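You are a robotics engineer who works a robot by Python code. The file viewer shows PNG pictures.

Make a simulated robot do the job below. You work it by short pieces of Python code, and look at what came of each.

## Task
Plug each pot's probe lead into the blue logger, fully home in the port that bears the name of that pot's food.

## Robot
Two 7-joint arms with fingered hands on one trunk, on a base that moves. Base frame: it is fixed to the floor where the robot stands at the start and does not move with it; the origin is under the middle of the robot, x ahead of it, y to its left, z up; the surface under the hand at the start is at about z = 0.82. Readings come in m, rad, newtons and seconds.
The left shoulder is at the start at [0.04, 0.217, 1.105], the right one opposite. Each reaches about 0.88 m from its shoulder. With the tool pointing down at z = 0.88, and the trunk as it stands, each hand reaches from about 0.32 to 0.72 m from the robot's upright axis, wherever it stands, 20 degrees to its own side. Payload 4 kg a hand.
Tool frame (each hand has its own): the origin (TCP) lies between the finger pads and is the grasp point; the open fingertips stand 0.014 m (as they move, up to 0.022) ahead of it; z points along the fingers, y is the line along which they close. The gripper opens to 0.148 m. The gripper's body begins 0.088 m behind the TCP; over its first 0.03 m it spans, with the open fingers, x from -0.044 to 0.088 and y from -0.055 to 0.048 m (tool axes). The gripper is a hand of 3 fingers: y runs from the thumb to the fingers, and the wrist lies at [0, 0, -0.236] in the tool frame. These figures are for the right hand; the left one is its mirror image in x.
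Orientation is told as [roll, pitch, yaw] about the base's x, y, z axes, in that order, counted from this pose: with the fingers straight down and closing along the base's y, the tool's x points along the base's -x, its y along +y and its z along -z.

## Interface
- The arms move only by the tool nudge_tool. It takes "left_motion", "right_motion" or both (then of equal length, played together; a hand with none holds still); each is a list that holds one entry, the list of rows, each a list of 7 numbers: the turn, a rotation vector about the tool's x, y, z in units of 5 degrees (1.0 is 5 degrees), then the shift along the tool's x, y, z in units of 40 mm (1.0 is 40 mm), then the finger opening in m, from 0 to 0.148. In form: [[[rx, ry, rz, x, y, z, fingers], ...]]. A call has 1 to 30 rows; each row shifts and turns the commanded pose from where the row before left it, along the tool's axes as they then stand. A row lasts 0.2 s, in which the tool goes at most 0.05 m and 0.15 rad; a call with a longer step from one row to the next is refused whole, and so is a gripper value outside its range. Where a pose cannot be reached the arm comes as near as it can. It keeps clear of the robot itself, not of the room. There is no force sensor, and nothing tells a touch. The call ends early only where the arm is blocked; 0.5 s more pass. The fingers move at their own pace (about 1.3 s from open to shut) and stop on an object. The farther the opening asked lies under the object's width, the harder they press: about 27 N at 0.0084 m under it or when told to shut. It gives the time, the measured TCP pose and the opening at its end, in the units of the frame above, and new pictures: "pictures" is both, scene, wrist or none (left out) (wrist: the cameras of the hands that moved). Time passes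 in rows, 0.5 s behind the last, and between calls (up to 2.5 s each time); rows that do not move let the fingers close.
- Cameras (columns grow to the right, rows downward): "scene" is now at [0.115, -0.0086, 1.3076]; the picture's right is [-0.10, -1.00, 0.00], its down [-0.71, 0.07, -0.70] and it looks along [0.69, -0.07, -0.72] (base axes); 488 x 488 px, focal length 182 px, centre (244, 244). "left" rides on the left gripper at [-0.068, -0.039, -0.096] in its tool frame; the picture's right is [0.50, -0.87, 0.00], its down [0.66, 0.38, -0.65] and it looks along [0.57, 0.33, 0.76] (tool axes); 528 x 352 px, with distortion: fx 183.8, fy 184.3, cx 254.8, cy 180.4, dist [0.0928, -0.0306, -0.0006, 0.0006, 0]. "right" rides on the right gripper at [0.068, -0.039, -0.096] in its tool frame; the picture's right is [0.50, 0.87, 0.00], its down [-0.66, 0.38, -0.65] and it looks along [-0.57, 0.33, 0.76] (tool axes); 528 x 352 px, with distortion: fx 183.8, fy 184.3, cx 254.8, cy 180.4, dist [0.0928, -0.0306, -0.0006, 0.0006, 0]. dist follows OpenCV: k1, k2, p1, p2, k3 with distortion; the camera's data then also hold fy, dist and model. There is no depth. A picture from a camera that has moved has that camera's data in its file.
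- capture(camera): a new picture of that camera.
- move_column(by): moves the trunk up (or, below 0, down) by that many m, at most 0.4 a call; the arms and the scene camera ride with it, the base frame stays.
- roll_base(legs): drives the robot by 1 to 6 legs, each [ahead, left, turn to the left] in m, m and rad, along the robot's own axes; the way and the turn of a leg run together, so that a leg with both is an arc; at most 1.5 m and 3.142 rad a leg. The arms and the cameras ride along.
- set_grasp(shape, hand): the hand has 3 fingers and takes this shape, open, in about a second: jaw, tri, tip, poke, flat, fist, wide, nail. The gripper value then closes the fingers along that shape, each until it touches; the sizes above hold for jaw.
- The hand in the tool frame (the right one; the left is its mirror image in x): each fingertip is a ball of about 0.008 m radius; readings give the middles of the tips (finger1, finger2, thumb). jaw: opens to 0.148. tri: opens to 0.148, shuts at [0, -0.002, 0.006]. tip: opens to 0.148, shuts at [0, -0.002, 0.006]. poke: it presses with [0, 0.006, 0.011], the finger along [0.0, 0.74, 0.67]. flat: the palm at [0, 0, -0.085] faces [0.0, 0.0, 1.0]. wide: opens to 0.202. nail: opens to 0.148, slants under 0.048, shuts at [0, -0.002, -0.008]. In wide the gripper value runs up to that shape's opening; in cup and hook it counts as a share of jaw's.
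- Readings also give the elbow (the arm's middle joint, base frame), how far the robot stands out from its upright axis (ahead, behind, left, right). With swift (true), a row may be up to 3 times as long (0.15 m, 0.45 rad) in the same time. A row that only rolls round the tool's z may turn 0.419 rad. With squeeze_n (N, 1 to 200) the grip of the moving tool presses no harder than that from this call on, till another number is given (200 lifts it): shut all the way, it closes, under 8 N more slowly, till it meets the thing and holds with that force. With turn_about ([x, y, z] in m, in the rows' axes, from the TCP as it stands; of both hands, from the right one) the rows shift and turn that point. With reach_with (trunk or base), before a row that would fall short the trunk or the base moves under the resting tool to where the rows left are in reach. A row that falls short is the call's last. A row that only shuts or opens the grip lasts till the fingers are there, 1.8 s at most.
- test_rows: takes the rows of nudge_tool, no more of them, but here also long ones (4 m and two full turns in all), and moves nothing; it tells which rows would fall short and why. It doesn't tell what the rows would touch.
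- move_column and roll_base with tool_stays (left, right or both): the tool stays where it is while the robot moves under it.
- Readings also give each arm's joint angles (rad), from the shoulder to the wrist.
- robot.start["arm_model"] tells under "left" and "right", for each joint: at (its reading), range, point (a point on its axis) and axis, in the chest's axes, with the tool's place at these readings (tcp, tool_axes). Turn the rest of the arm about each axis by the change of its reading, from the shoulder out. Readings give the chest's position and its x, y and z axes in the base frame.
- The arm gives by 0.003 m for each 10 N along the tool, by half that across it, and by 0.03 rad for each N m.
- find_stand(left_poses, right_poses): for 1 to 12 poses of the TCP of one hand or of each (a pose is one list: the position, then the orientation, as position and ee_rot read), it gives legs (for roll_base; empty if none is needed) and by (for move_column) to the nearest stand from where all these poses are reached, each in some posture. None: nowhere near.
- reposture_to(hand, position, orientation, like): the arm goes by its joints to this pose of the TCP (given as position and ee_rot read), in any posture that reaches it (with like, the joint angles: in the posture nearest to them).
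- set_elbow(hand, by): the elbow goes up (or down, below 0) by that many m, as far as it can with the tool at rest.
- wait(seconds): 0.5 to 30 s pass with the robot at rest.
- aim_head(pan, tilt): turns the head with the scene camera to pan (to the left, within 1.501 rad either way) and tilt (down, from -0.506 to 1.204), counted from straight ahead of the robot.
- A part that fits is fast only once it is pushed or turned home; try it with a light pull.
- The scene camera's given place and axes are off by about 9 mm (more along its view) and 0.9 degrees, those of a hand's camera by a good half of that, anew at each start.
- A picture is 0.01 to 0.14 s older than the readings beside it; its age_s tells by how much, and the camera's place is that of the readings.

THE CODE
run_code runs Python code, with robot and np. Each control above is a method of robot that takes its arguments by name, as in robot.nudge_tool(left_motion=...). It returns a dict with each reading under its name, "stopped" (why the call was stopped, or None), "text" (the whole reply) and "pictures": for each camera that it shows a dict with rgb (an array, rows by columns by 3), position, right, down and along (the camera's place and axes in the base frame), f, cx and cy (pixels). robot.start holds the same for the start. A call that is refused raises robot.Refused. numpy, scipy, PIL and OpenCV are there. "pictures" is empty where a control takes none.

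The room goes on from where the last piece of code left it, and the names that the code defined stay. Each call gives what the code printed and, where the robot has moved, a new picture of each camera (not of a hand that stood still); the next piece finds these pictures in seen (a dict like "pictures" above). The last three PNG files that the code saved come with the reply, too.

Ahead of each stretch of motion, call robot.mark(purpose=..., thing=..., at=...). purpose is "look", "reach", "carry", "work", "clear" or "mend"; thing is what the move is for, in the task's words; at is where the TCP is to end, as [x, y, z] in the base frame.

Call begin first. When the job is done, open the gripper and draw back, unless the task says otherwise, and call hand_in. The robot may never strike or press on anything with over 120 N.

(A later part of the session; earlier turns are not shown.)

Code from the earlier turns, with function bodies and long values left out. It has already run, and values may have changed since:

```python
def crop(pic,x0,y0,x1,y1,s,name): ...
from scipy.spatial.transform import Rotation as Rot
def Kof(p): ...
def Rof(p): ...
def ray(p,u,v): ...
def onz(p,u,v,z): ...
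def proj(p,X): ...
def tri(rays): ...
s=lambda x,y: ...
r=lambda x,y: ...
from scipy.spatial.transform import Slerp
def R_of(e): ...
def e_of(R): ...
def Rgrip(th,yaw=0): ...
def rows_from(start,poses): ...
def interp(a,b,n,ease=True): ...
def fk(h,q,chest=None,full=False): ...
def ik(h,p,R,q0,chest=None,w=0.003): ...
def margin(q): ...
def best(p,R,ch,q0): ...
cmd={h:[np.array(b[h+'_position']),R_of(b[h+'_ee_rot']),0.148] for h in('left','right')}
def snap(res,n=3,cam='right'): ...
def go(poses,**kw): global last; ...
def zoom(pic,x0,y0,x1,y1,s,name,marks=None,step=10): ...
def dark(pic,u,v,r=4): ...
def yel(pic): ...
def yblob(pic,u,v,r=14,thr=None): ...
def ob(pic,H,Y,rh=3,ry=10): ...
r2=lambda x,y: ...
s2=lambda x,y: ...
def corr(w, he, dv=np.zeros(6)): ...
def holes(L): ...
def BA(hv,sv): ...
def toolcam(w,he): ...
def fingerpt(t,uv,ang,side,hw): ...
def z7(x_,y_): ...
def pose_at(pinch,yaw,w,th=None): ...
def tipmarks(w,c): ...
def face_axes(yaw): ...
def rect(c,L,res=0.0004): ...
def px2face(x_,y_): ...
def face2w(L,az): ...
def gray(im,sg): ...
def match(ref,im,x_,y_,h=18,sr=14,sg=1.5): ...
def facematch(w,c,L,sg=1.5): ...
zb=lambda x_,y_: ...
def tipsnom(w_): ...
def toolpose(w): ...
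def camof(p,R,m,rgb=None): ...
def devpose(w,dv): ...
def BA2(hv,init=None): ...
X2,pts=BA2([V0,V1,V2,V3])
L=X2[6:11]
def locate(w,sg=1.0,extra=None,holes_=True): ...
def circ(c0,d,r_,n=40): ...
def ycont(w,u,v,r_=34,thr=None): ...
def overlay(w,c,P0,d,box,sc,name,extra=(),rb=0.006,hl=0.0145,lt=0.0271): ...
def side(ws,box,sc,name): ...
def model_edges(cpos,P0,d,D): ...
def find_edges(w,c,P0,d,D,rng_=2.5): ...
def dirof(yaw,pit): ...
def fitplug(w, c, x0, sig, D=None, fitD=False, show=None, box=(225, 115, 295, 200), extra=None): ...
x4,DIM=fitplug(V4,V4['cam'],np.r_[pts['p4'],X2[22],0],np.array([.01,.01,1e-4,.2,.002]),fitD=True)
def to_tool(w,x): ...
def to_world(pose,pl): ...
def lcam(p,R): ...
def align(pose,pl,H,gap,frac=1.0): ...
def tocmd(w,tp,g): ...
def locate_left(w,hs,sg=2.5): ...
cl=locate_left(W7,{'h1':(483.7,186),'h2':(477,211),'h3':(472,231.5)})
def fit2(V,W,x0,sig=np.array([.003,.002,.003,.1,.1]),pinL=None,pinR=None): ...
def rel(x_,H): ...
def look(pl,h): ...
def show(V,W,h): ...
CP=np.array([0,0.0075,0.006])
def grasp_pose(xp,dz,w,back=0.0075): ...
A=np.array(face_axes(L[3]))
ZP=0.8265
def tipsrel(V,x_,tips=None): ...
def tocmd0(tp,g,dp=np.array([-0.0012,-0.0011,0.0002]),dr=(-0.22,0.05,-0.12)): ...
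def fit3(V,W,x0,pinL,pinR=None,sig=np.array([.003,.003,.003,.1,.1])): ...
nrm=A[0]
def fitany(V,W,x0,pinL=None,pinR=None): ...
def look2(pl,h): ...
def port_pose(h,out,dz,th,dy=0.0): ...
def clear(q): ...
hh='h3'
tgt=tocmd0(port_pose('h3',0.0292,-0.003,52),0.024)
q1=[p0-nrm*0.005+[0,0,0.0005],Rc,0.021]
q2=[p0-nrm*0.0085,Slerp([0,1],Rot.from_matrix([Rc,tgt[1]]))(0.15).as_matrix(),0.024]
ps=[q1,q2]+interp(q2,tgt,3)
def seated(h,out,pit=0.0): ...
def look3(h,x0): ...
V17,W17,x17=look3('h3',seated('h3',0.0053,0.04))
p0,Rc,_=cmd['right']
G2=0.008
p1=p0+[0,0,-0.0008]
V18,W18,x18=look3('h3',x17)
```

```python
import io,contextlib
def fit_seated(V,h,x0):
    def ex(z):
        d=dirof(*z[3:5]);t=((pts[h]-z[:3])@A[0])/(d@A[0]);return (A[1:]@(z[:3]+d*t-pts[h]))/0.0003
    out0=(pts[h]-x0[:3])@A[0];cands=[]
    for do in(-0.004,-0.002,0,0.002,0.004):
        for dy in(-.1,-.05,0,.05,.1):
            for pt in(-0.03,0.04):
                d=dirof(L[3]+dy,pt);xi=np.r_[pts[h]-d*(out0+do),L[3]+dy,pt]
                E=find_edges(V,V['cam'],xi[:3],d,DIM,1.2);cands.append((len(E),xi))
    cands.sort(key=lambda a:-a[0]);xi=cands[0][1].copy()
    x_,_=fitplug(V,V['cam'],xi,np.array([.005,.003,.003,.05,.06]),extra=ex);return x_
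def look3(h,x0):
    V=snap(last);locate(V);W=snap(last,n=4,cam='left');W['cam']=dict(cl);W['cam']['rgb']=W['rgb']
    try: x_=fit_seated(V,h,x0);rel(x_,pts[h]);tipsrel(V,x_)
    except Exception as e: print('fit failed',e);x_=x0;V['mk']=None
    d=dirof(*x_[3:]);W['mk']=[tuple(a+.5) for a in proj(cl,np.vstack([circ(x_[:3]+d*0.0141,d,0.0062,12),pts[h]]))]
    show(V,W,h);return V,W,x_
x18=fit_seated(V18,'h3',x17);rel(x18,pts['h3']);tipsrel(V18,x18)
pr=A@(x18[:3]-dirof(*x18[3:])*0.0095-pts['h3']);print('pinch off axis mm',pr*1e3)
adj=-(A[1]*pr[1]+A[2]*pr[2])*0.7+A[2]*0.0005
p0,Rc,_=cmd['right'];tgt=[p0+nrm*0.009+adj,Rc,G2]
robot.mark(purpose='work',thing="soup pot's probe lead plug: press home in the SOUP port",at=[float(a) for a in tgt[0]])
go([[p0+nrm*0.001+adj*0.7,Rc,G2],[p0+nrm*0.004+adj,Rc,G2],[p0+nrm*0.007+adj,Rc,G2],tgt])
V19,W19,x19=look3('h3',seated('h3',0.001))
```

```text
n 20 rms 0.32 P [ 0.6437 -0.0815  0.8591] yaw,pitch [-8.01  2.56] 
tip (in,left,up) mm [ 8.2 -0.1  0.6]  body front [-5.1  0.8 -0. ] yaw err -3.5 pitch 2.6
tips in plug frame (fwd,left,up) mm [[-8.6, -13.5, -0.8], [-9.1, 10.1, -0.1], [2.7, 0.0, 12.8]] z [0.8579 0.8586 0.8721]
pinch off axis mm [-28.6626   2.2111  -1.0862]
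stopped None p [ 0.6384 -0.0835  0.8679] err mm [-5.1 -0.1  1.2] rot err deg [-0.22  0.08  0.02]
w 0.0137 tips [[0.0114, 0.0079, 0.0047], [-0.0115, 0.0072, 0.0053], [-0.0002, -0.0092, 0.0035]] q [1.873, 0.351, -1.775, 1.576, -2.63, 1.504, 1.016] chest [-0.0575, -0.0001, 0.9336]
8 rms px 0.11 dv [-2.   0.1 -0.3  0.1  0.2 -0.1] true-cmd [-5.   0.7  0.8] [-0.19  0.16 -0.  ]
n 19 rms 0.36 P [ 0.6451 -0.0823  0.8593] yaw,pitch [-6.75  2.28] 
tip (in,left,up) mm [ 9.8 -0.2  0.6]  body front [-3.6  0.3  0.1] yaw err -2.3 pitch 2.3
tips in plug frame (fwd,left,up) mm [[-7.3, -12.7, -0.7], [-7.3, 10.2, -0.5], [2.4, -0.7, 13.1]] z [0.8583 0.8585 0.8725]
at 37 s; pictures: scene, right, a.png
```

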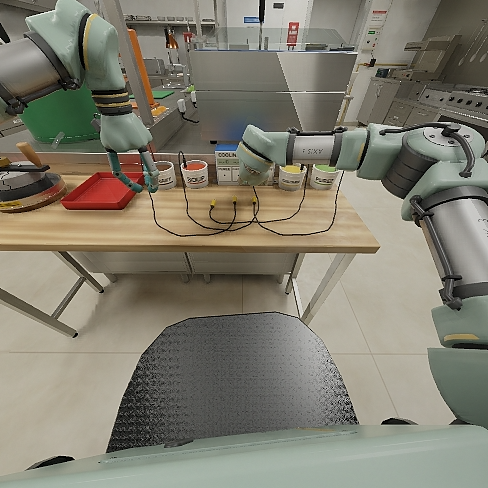

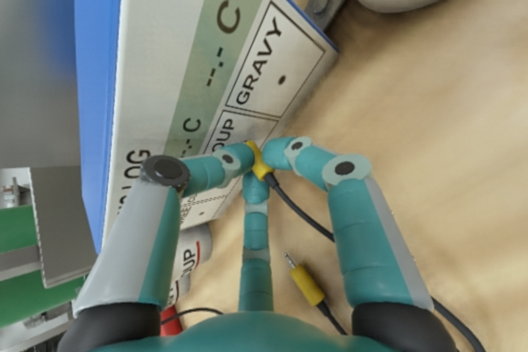

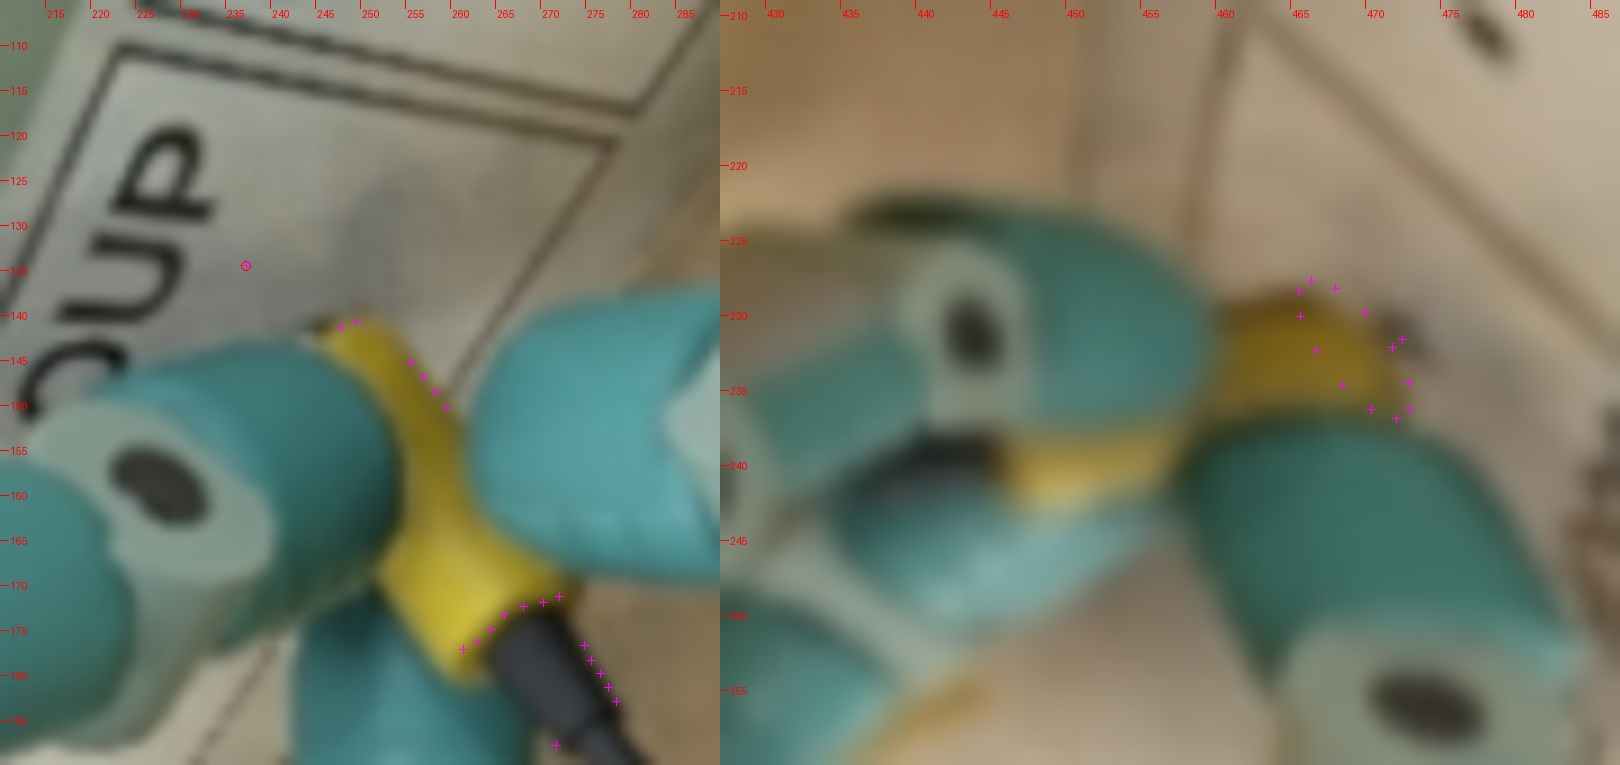

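```python
p0,Rc,_=cmd['right'];G3=0.004;adj=-A[1]*0.0006+A[2]*0.0005
tgt=[p0+nrm*0.004+adj,Rc,G3]
robot.mark(purpose='work',thing="soup pot's probe lead plug: press home in the SOUP port",at=[float(a) for a in tgt[0]])
go([[p0+nrm*0.001+adj*0.7,Rc,G3],[p0+nrm*0.0025+adj,Rc,G3],tgt],squeeze_n=24)
V20,W20,x20=look3('h3',seated('h3',0.001))
print('left drift',(dark(W20,483.7,186,3)-proj(cl,pts['h1'])[0]).round(2),(dark(W20,477,211,3)-proj(cl,pts['h2'])[0]).round(2))
```

```text
stopped None p [ 0.6403 -0.0831  0.8675] err mm [-7.1  1.2  0.3] rot err deg [-0.21  0.2  -0.04]
w 0.0149 tips [[0.0112, 0.0082, 0.0044], [-0.01, 0.0065, 0.004], [0.0003, -0.0075, 0.0029]] q [1.869, 0.349, -1.773, 1.562, -2.625, 1.497, 1.007] chest [-0.058, -0.0001, 0.9336]
8 rms px 0.14 dv [-2.1  0.5  0.3  0.1  0.2 -0.1] true-cmd [-6.9  1.3  0.5] [-0.18  0.23 -0.  ]
n 19 rms 0.47 P [ 0.646  -0.0825  0.8595] yaw,pitch [-6.25  1.4 ] 
tip (in,left,up) mm [10.7 -0.   0.4]  body front [-2.6  0.4  0. ] yaw err -1.8 pitch 1.4
tips in plug frame (fwd,left,up) mm [[-6.7, -12.4, -0.8], [-6.6, 8.8, 0.8], [1.8, -1.3, 12.3]] z [0.8585 0.8601 0.8718]
left drift [ 0.29 -0.73] [ 0.15 -0.66]
at 37 s; pictures: scene, a.png
```

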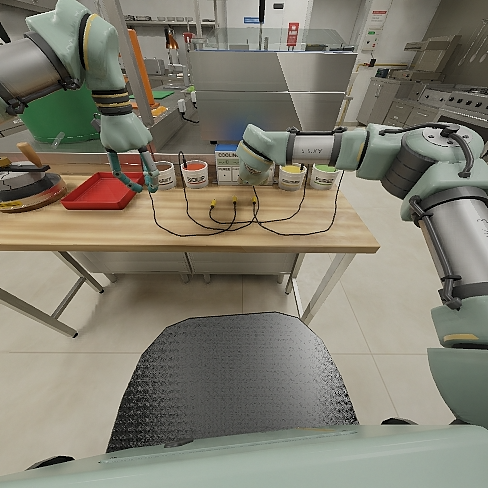

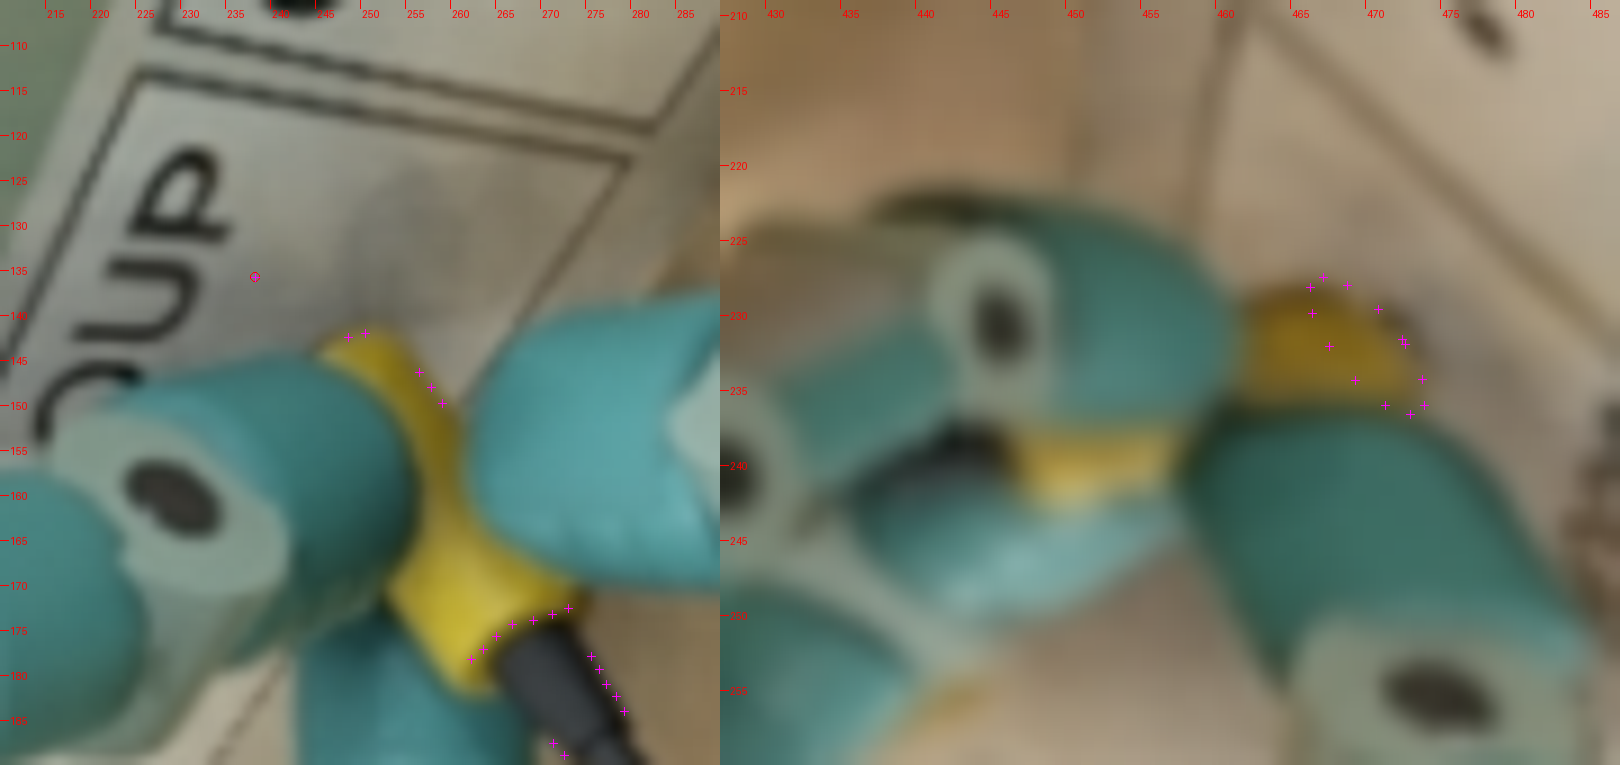

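```python
p0,Rc,_=cmd['right'];adj=-A[1]*0.0006
tgt=[p0+nrm*0.004+adj,Rc,G3]
robot.mark(purpose='work',thing="soup pot's probe lead plug: press home in the SOUP port",at=[float(a) for a in tgt[0]])
go([[p0+nrm*0.002+adj,Rc,G3],tgt])
V21,W21,x21=look3('h3',seated('h3',0.001))
print('left drift',(dark(W21,483.7,186,3)-proj(cl,pts['h1'])[0]).round(2),(dark(W21,477,211,3)-proj(cl,pts['h2'])[0]).round(2),last['robot x, y, heading'])
```

```text
stopped None p [ 0.6437 -0.0828  0.8682] err mm [-7.7  2.5  1. ] rot err deg [-0.2   0.31 -0.04]
w 0.0148 tips [[0.0112, 0.0082, 0.0044], [-0.01, 0.0065, 0.004], [0.0007, -0.0078, 0.0019]] q [1.866, 0.346, -1.77, 1.546, -2.62, 1.491, 0.998] chest [-0.0578, -0.0, 0.9336]
8 rms px 0.13 dv [-2.4  0.7 -0.1  0.2  0.1 -0.1] true-cmd [-7.2  1.8  0.6] [-0.2   0.33  0.05]
n 18 rms 0.46 P [ 0.6494 -0.0831  0.8596] yaw,pitch [-5.69  1.06] 
tip (in,left,up) mm [14.1 -0.1  0.3]  body front [0.7 0.2 0.1] yaw err -1.2 pitch 1.1
tips in plug frame (fwd,left,up) mm [[-6.5, -12.1, -0.9], [-6.3, 9.1, 0.6], [1.4, -1.4, 13.0]] z [0.8586 0.8602 0.8727]
left drift [ 0.43 -0.56] [ 0.26 -0.48] [-0.0605, 0.0001, 0.006]
at 38 s; pictures: scene, right, a.png
```

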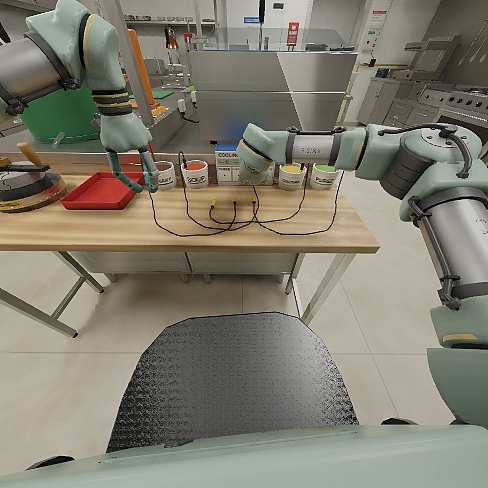

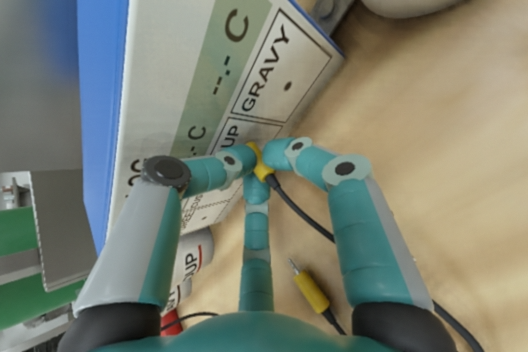

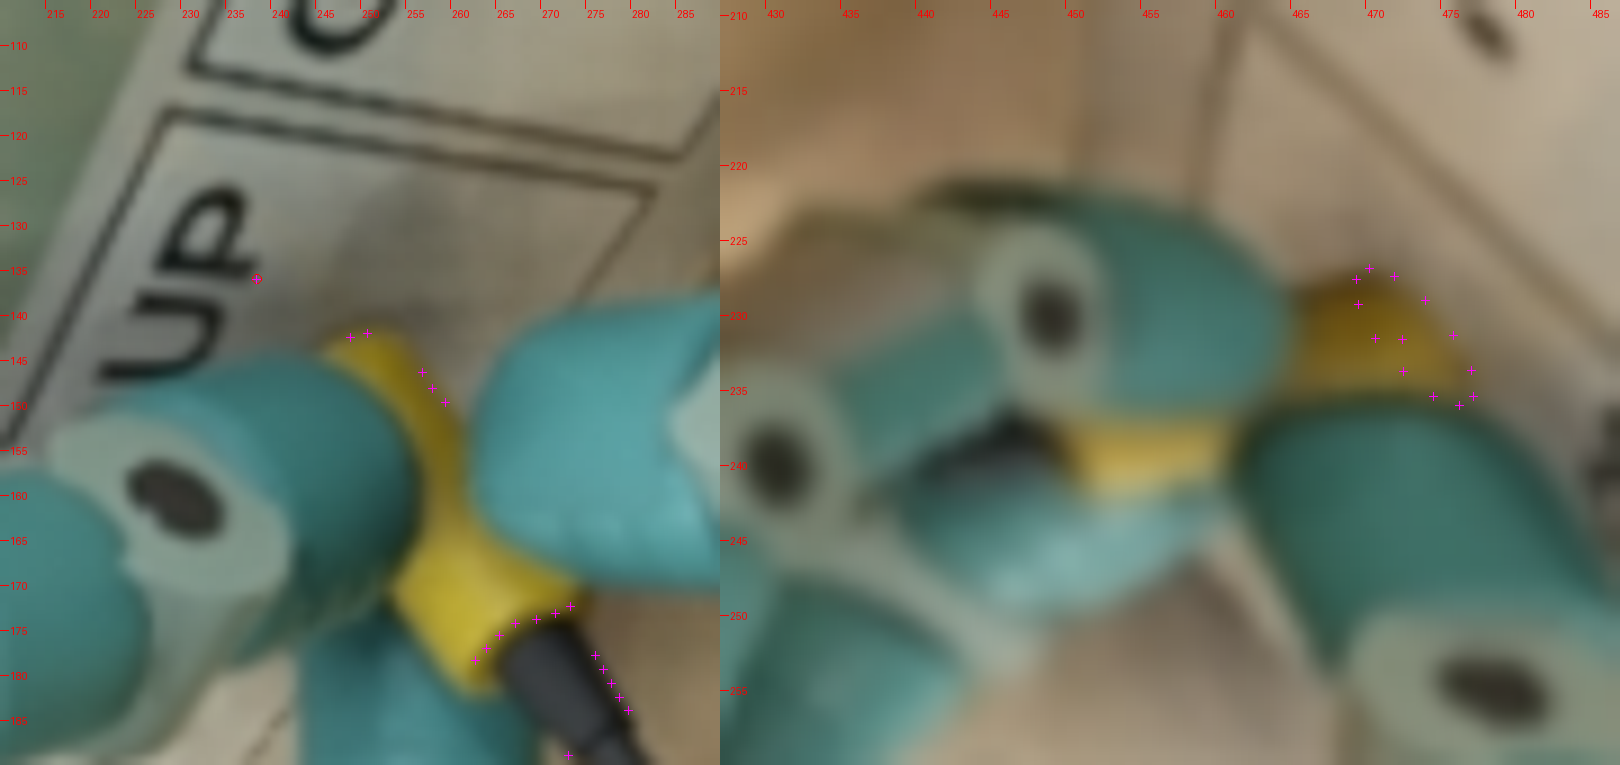

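```python
p0,Rc,_=cmd['right'];adj=A[1]*0.0012-A[2]*0.0003
tgt=[p0-nrm*0.012+adj,Rc,G3]
robot.mark(purpose='work',thing="soup pot's probe lead plug: light check pull",at=[float(a) for a in tgt[0]])
go([[p0-nrm*0.005+adj*.5,Rc,G3],[p0-nrm*0.010+adj,Rc,G3],tgt])
V22,W22,x22=look3('h3',seated('h3',0.0))
print('left drift',(dark(W22,483.7,186,3)-proj(cl,pts['h1'])[0]).round(2),(dark(W22,477,211,3)-proj(cl,pts['h2'])[0]).round(2))
Sx=robot.capture(camera='scene')['pictures']['scene'];zoom(Sx,180,150,320,250,8,'b.png')
```

```text
stopped None p [ 0.642  -0.0836  0.8667] err mm [ 2.5 -0.5 -0.2] rot err deg [-0.3  -0.2  -0.04]
w 0.0141 tips [[0.0117, 0.0069, 0.005], [-0.0117, 0.007, 0.0038], [0.0005, -0.0098, 0.003]] q [1.871, 0.354, -1.775, 1.58, -2.642, 1.503, 1.019] chest [-0.0549, 0.0005, 0.9345]
8 rms px 0.14 dv [ 0.8 -0.1  0.1  0.4  0.1  0.2] true-cmd [ 2.5 -0.4  0.2] [-0.28 -0.25  0.01]
n 18 rms 0.3 P [ 0.6496 -0.0829  0.8593] yaw,pitch [-6.64  2.75] 
tip (in,left,up) mm [14.3 -0.4  0.8]  body front [0.9 0.1 0.2] yaw err -2.2 pitch 2.8
tips in plug frame (fwd,left,up) mm [[-7.3, -13.3, -0.4], [-9.2, 10.1, 0.3], [1.6, -1.7, 13.6]] z [0.8586 0.8592 0.873 ]
left drift [-0.83  1.11] [-0.83  1.  ]
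at 39 s; pictures: scene, a.png, b.png
```

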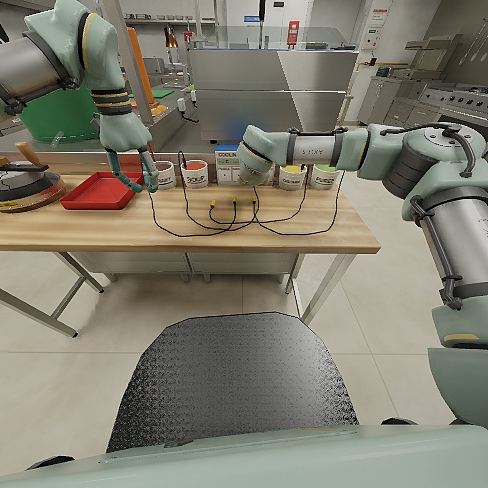

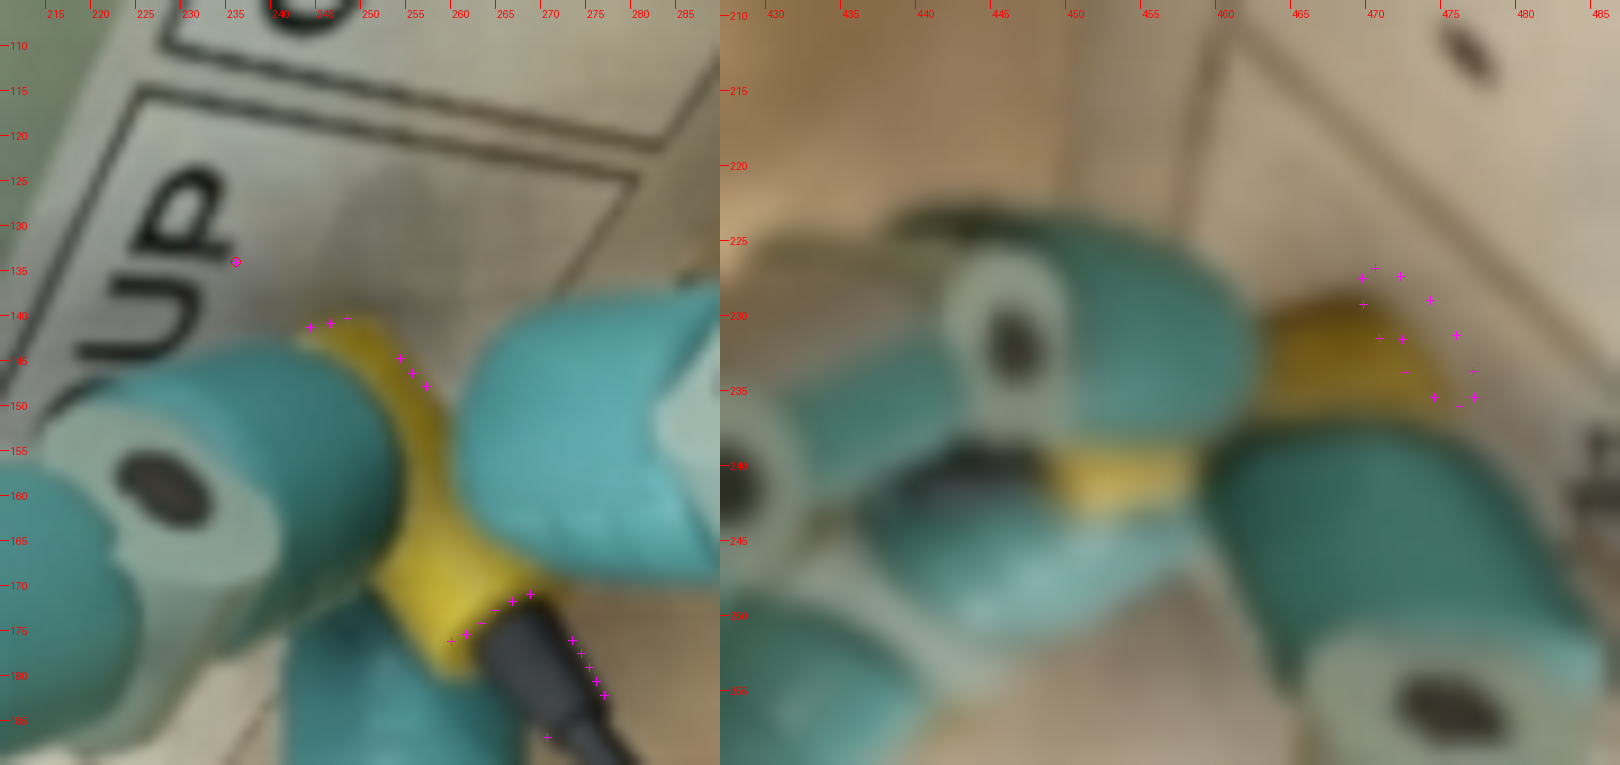

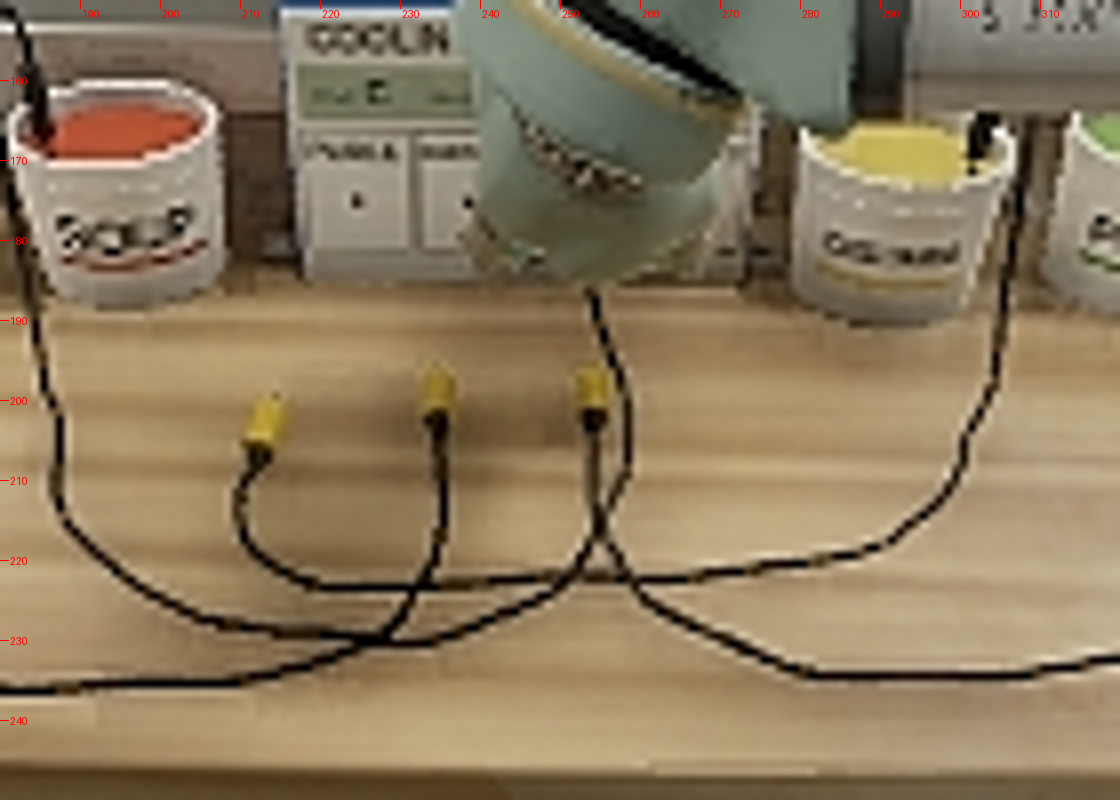

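```python
def retreat_poses():
    p0,Rc,_=cmd['right']
    return [[p0-nrm*0.001,Rc,0.020],[p0-nrm*0.006+[0,0,0.003],Rc,0.026],[p0-nrm*0.017+[0,0,0.012],Rc,0.026]]
ps=retreat_poses()
robot.mark(purpose='clear',thing="soup pot's probe lead plug",at=[float(a) for a in ps[-1][0]])
go(ps)
V23,W23,x23=look3('h3',seated('h3',0.0))
xp3=np.array([0.5535,-0.080,ZP,np.radians(-3),0])
tgt=tocmd0(grasp_pose(xp3,0.030,0.026)[:2],0.026)
mid=[(cmd['right'][0]+tgt[0])/2+[0,0,0.006],Slerp([0,1],Rot.from_matrix([cmd['right'][1],tgt[1]]))(0.5).as_matrix(),0.026]
robot.mark(purpose='reach',thing="puree pot's probe lead plug",at=[float(a) for a in tgt[0]])
go(interp(cmd['right'],mid,3,False)+interp(mid,tgt,3,False))
V24=snap(last);locate(V24);zoom(V24,130,60,400,330,4,'b.png')
Sx=robot.capture(camera='scene')['pictures']['scene']
```

```text
stopped None p [ 0.6212 -0.0822  0.8784] err mm [-1.4 -0.4 -0.5] rot err deg [-0.23 -0.03 -0.21]
w 0.0257 tips [[0.0185, 0.0101, 0.005], [-0.0168, 0.0097, 0.0048], [-0.0005, -0.0204, 0.0059]] q [1.908, 0.367, -1.775, 1.648, -2.637, 1.555, 1.033] chest [-0.0556, -0.0001, 0.934]
10 rms px 0.09 dv [ 0.1 -0.6 -0.2  0.3  0.1 -0.2] true-cmd [-0.4 -1.2 -0.2] [-0.27  0.02 -0.16]
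n 46 rms 0.2 P [ 0.6488 -0.0835  0.8593] yaw,pitch [-4.3   1.62] 
tip (in,left,up) mm [13.6  0.1  0.3]  body front [ 0.2  0.1 -0.1] yaw err 0.2 pitch 1.6
tips in plug frame (fwd,left,up) mm [[-28.7, -20.0, 9.2], [-28.4, 15.3, 9.6], [-8.5, -1.1, 32.1]] z [0.8677 0.8681 0.8911]
stopped None p [ 0.5466 -0.0792  0.8653] err mm [-1.8 -0.6 -0.5] rot err deg [-0.05  0.04  0.03]
w 0.0251 tips [[0.0182, 0.01, 0.0063], [-0.0178, 0.01, 0.0068], [-0.0001, -0.0211, 0.0056]] q [1.955, 0.424, -1.747, 1.868, -2.527, 1.681, 1.052] chest [-0.0557, -0.0001, 0.934]
12 rms px 0.1 dv [-0.9 -0.2  0.4  1.2 -0.1 -0.1] true-cmd [-2.  -0.8  0.1] [ 0.03  0.05 -0.01]
at 42 s; pictures: scene, right, a.png, b.png
```

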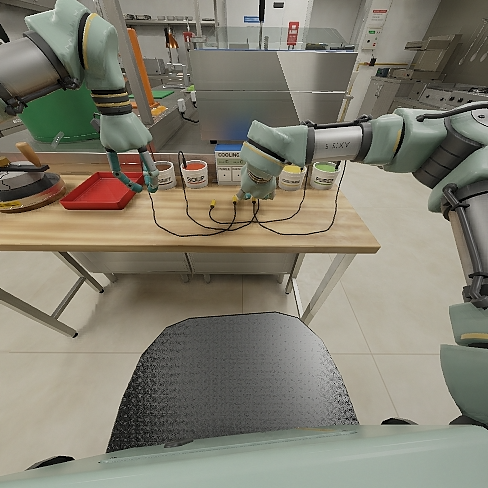

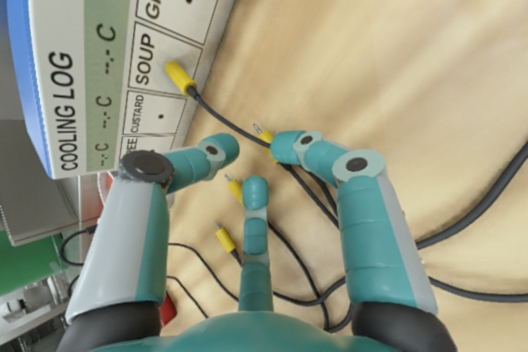

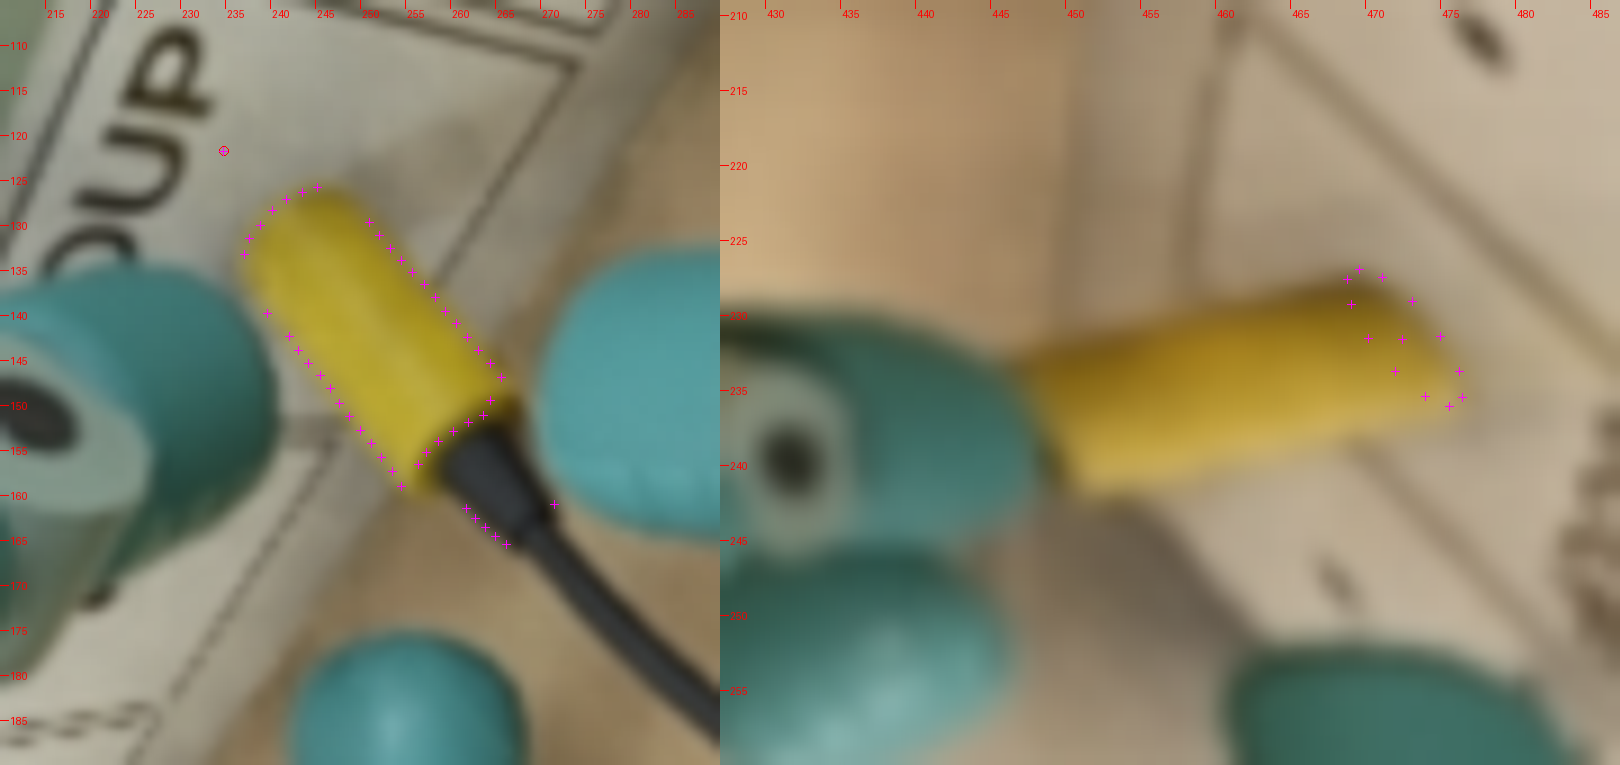

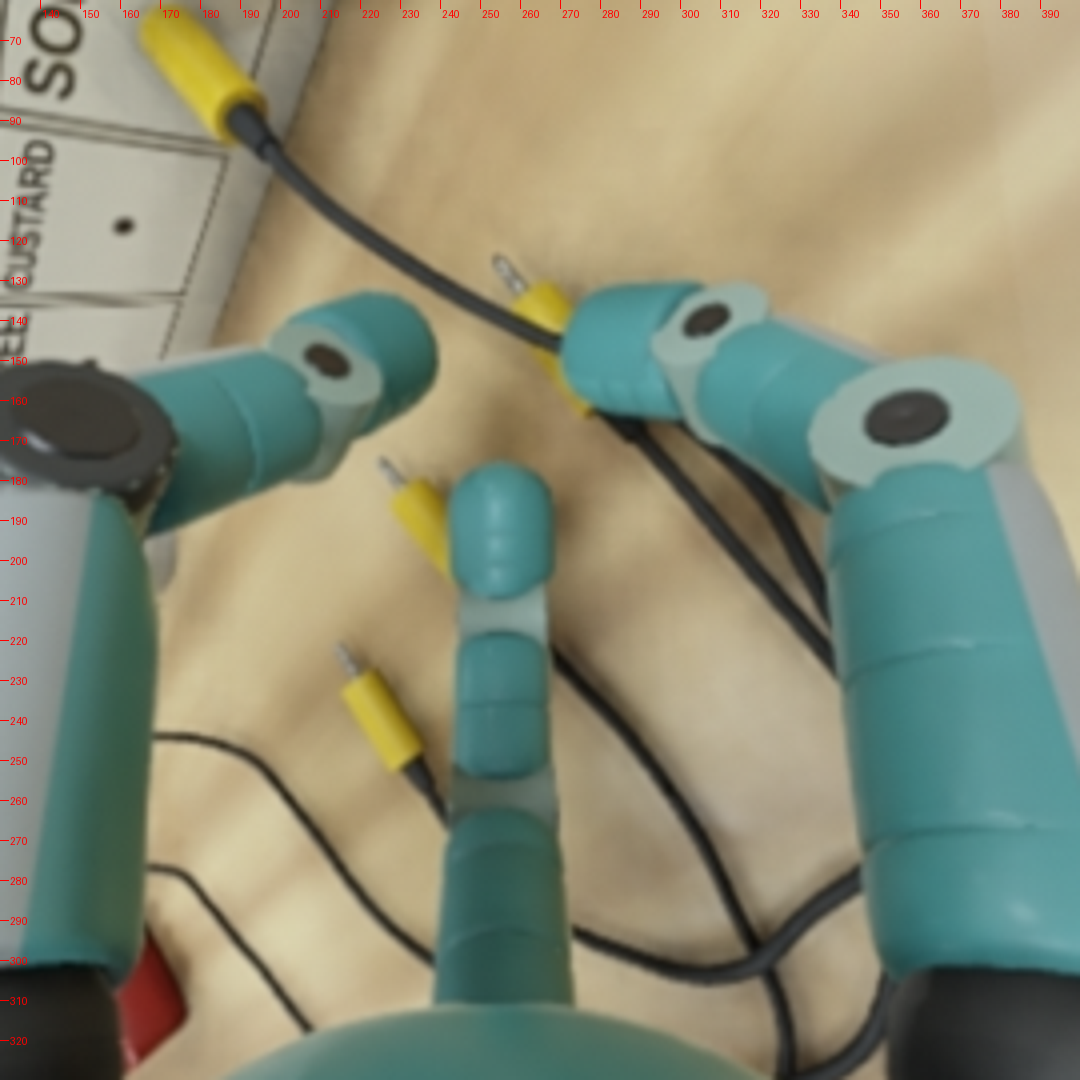

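```python
c24=V24['cam']
Sx=snap(last,n=1,cam='right') and robot.capture(camera='scene')['pictures']['scene']
zoom(Sx,225,180,285,240,16,'a.png',step=5)
W24=snap(last,n=3,cam='left');zoom(W24,300,160,500,300,6,'b.png')
T=onz(c24,253.3,123.7,ZP);S_=onz(c24,288,168,ZP);print(T,S_,np.degrees(np.arctan2(*(T-S_)[1::-1])))
for uv in[(197,98),(210,112),(230,125),(250,137),(268,146),(310,174),(325,190),(335,210)]:
    print(uv,[onz(c24,*uv,z)[:2].round(4).tolist() for z in(0.859,0.85,0.84,0.83,0.8225)])
zoom(V23,230,140,440,340,5,'c.png')
```

```text
[ 0.588  -0.0845  0.8265] [ 0.5382 -0.0767  0.8265] -8.888591735877917
(197, 98) [[0.6258, -0.0812], [0.6365, -0.0759], [0.6485, -0.07], [0.6604, -0.0641], [0.6694, -0.0596]]
(210, 112) [[0.6076, -0.0807], [0.6168, -0.0754], [0.627, -0.0694], [0.6372, -0.0634], [0.6449, -0.0589]]
(230, 125) [[0.5848, -0.0852], [0.592, -0.0802], [0.6, -0.0746], [0.608, -0.0691], [0.614, -0.0649]]
(250, 137) [[0.5648, -0.0896], [0.5703, -0.085], [0.5763, -0.0798], [0.5824, -0.0747], [0.587, -0.0709]]
(268, 146) [[0.5494, -0.094], [0.5535, -0.0898], [0.5581, -0.0851], [0.5627, -0.0804], [0.5662, -0.0769]]
(310, 174) [[0.5168, -0.0993], [0.5181, -0.0955], [0.5195, -0.0913], [0.521, -0.0872], [0.5221, -0.084]]
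(325, 190) [[0.5046, -0.0982], [0.5048, -0.0943], [0.5051, -0.09], [0.5054, -0.0857], [0.5056, -0.0825]]
(335, 210) [[0.4933, -0.0933], [0.4926, -0.089], [0.4918, -0.0843], [0.491, -0.0795], [0.4904, -0.076]]
at 42 s; pictures: a.png, b.png, c.png
```

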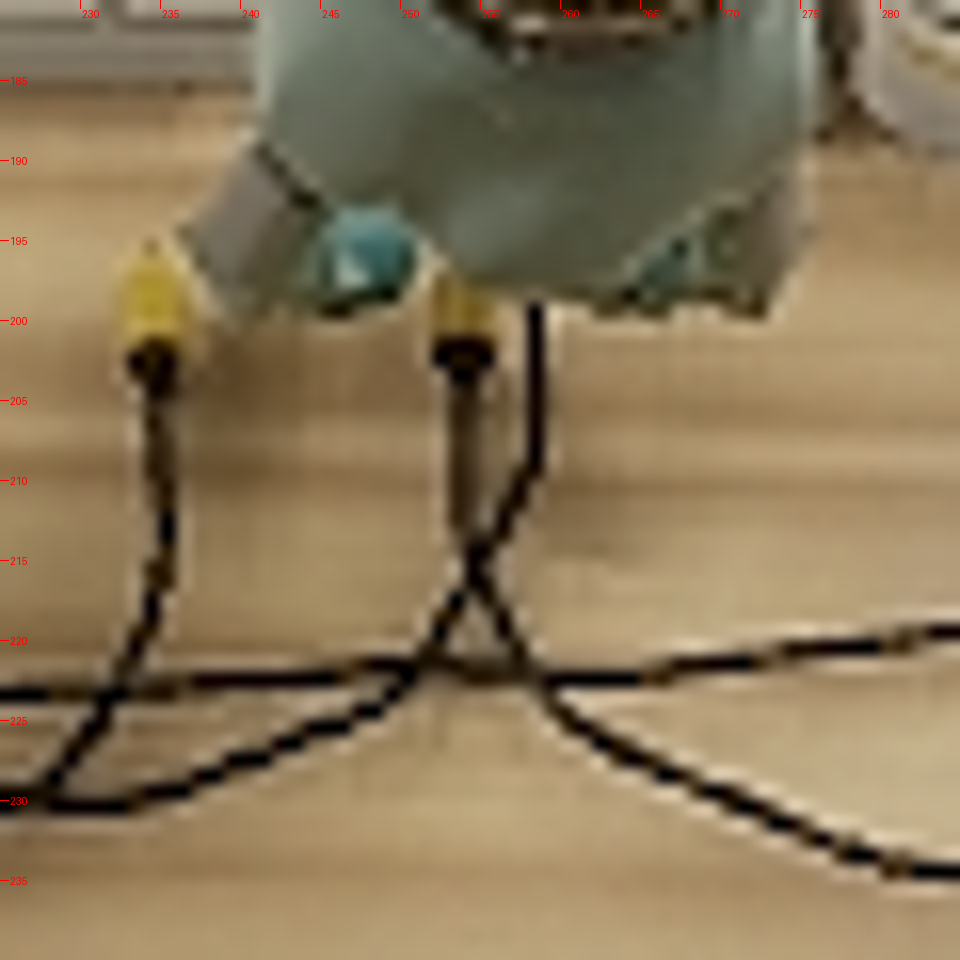

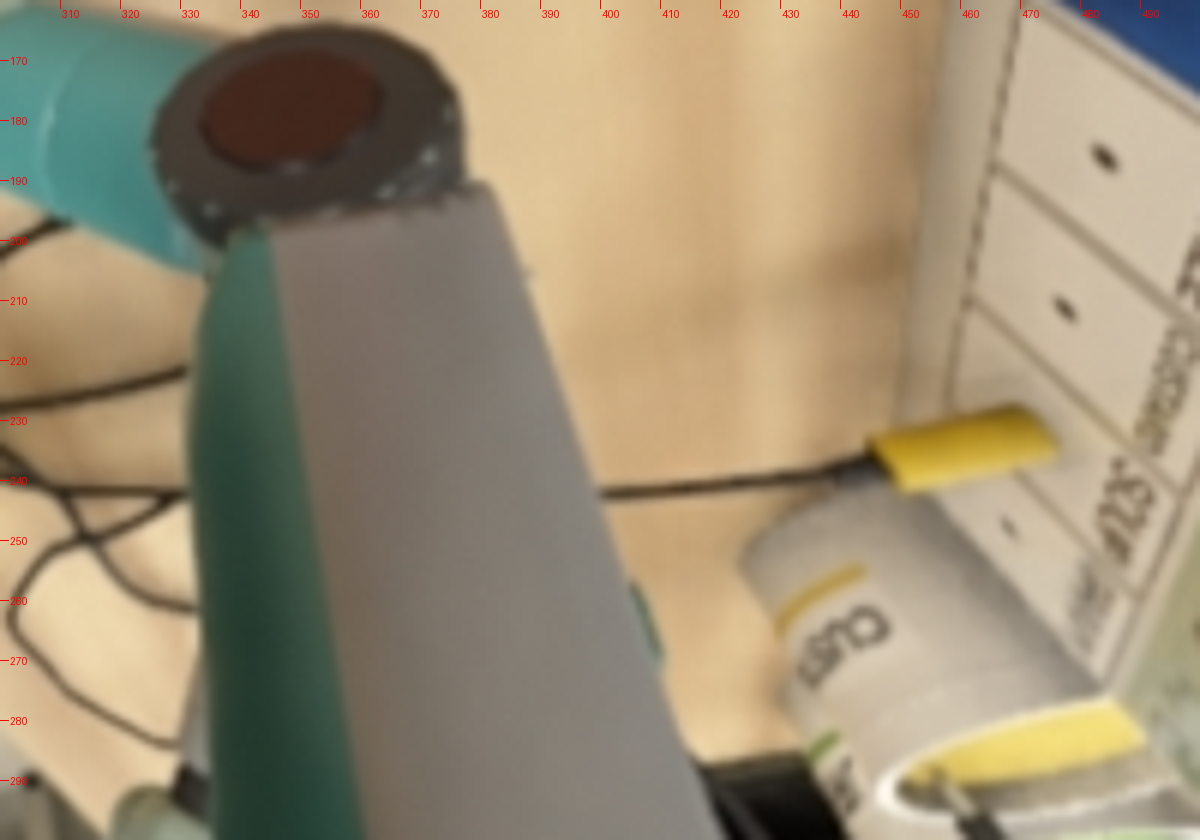

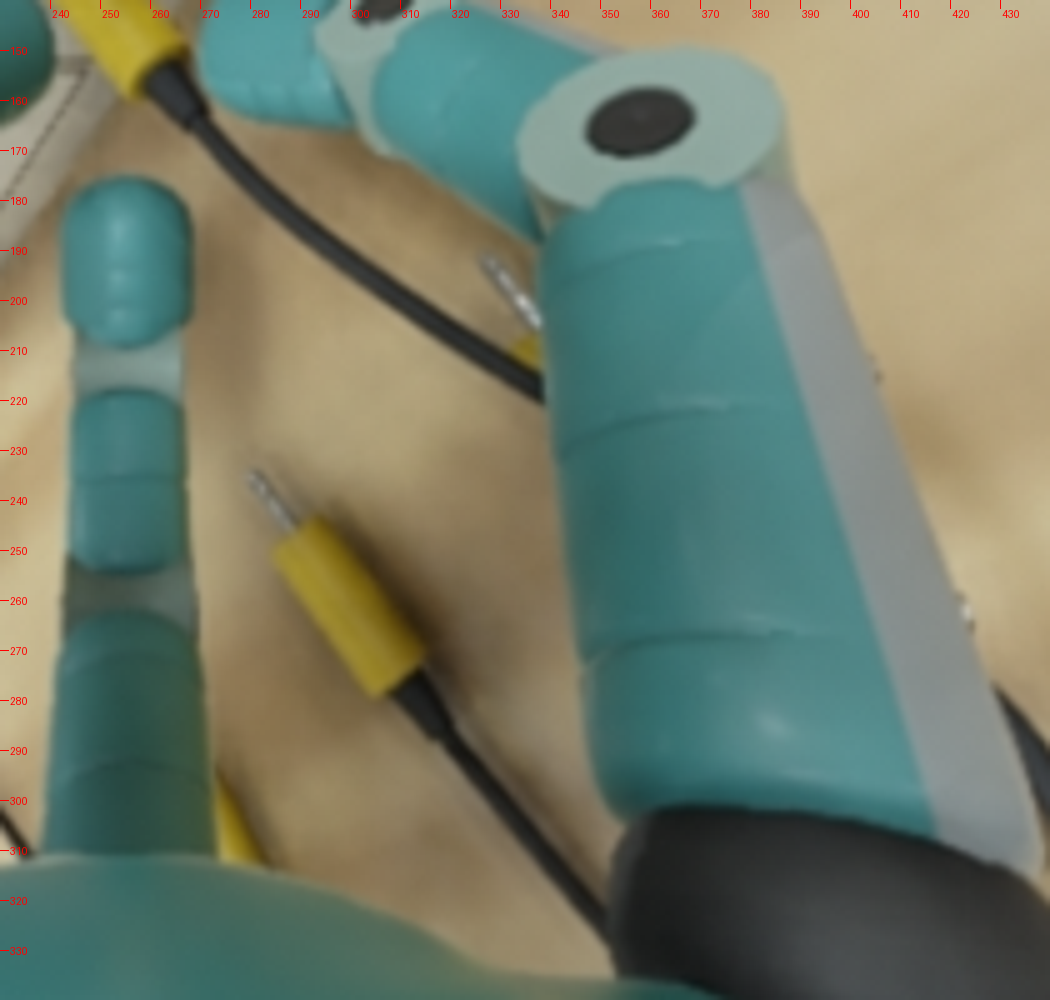

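```python
xp3=np.array([*((T*0.0237+S_*0.0275)/0.0512)[:2],ZP,np.radians(-8.5),0]);print(xp3)
def gp(xp,dy,dz,w=0.026,back=0.0075):
    q=grasp_pose(xp,dz,w,back);q[0]=q[0]+np.array([-np.sin(xp[3]),np.cos(xp[3]),0])*dy;return tocmd0(q[:2],w,dp=np.array([-0.0015,-0.0009,0.0002]))
ps=[gp(xp3,0.005,0.036,back=0.014),gp(xp3,0.015,0.035,back=0.010),gp(xp3,0.020,0.027),gp(xp3,0.018,0.019),gp(xp3,0.009,0.016),gp(xp3,0.001,0.012),gp(xp3,-0.001,0.008)]
ps[0][1]=Slerp([0,1],Rot.from_matrix([cmd['right'][1],ps[2][1]]))(0.35).as_matrix();ps[1][1]=Slerp([0,1],Rot.from_matrix([cmd['right'][1],ps[2][1]]))(0.7).as_matrix()
robot.mark(purpose='reach',thing="puree pot's probe lead plug, brushing the soup lead aside",at=[float(a) for a in ps[-1][0]])
go(ps)
V25=snap(last);c=locate(V25)
def fit_table(V,x0):
    cands=[]
    for dx in(-.004,-.002,0,.002,.004):
        for dy in(-.003,-.0015,0,.0015,.003):
            for da in(-.08,0,.08):
                xi=np.array(x0,float)+[dx,dy,0,da,0];cands.append((len(find_edges(V,V['cam'],xi[:3],dirof(*xi[3:]),DIM,1.2)),xi))
    cands.sort(key=lambda a:-a[0]);return fitplug(V,V['cam'],cands[0][1],np.array([.005,.005,1e-4,.2,.01]))[0]
x25=fit_table(V25,xp3);tipsrel(V25,x25)
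zoom(V25,170,70,370,240,6,'a.png',V25['mk'])
Sx=robot.capture(camera='scene')['pictures']['scene'];zoom(Sx,225,180,285,240,12,'b.png',step=5)
```

```text
[ 0.5613 -0.0803  0.8265 -0.1484  0.    ]
stopped None p [ 0.5555 -0.0798  0.8451] err mm [-0.9 -0.3  1.3] rot err deg [-0.11  0.03 -0.03]
w 0.0254 tips [[0.017, 0.0106, 0.0052], [-0.0178, 0.01, 0.0068], [-0.0001, -0.0211, 0.0056]] q [1.927, 0.374, -1.785, 1.824, -2.578, 1.726, 1.131] chest [-0.0556, 0.0001, 0.934]
11 rms px 0.13 dv [-0.7 -0.4 -0.   2.2  0.2 -0.3] true-cmd [-1.3 -0.5  0.5] [-0.01  0.01 -0.09]
n 41 rms 0.13 P [ 0.5605 -0.0817  0.8265] yaw,pitch [-6.29  0.6 ] 
tips in plug frame (fwd,left,up) mm [[-10.1, -15.7, 6.7], [-7.2, 19.1, 6.1], [13.8, 0.5, 28.3]] z [0.8331 0.8325 0.8549]
at 44 s; pictures: scene, right, a.png, b.png
```

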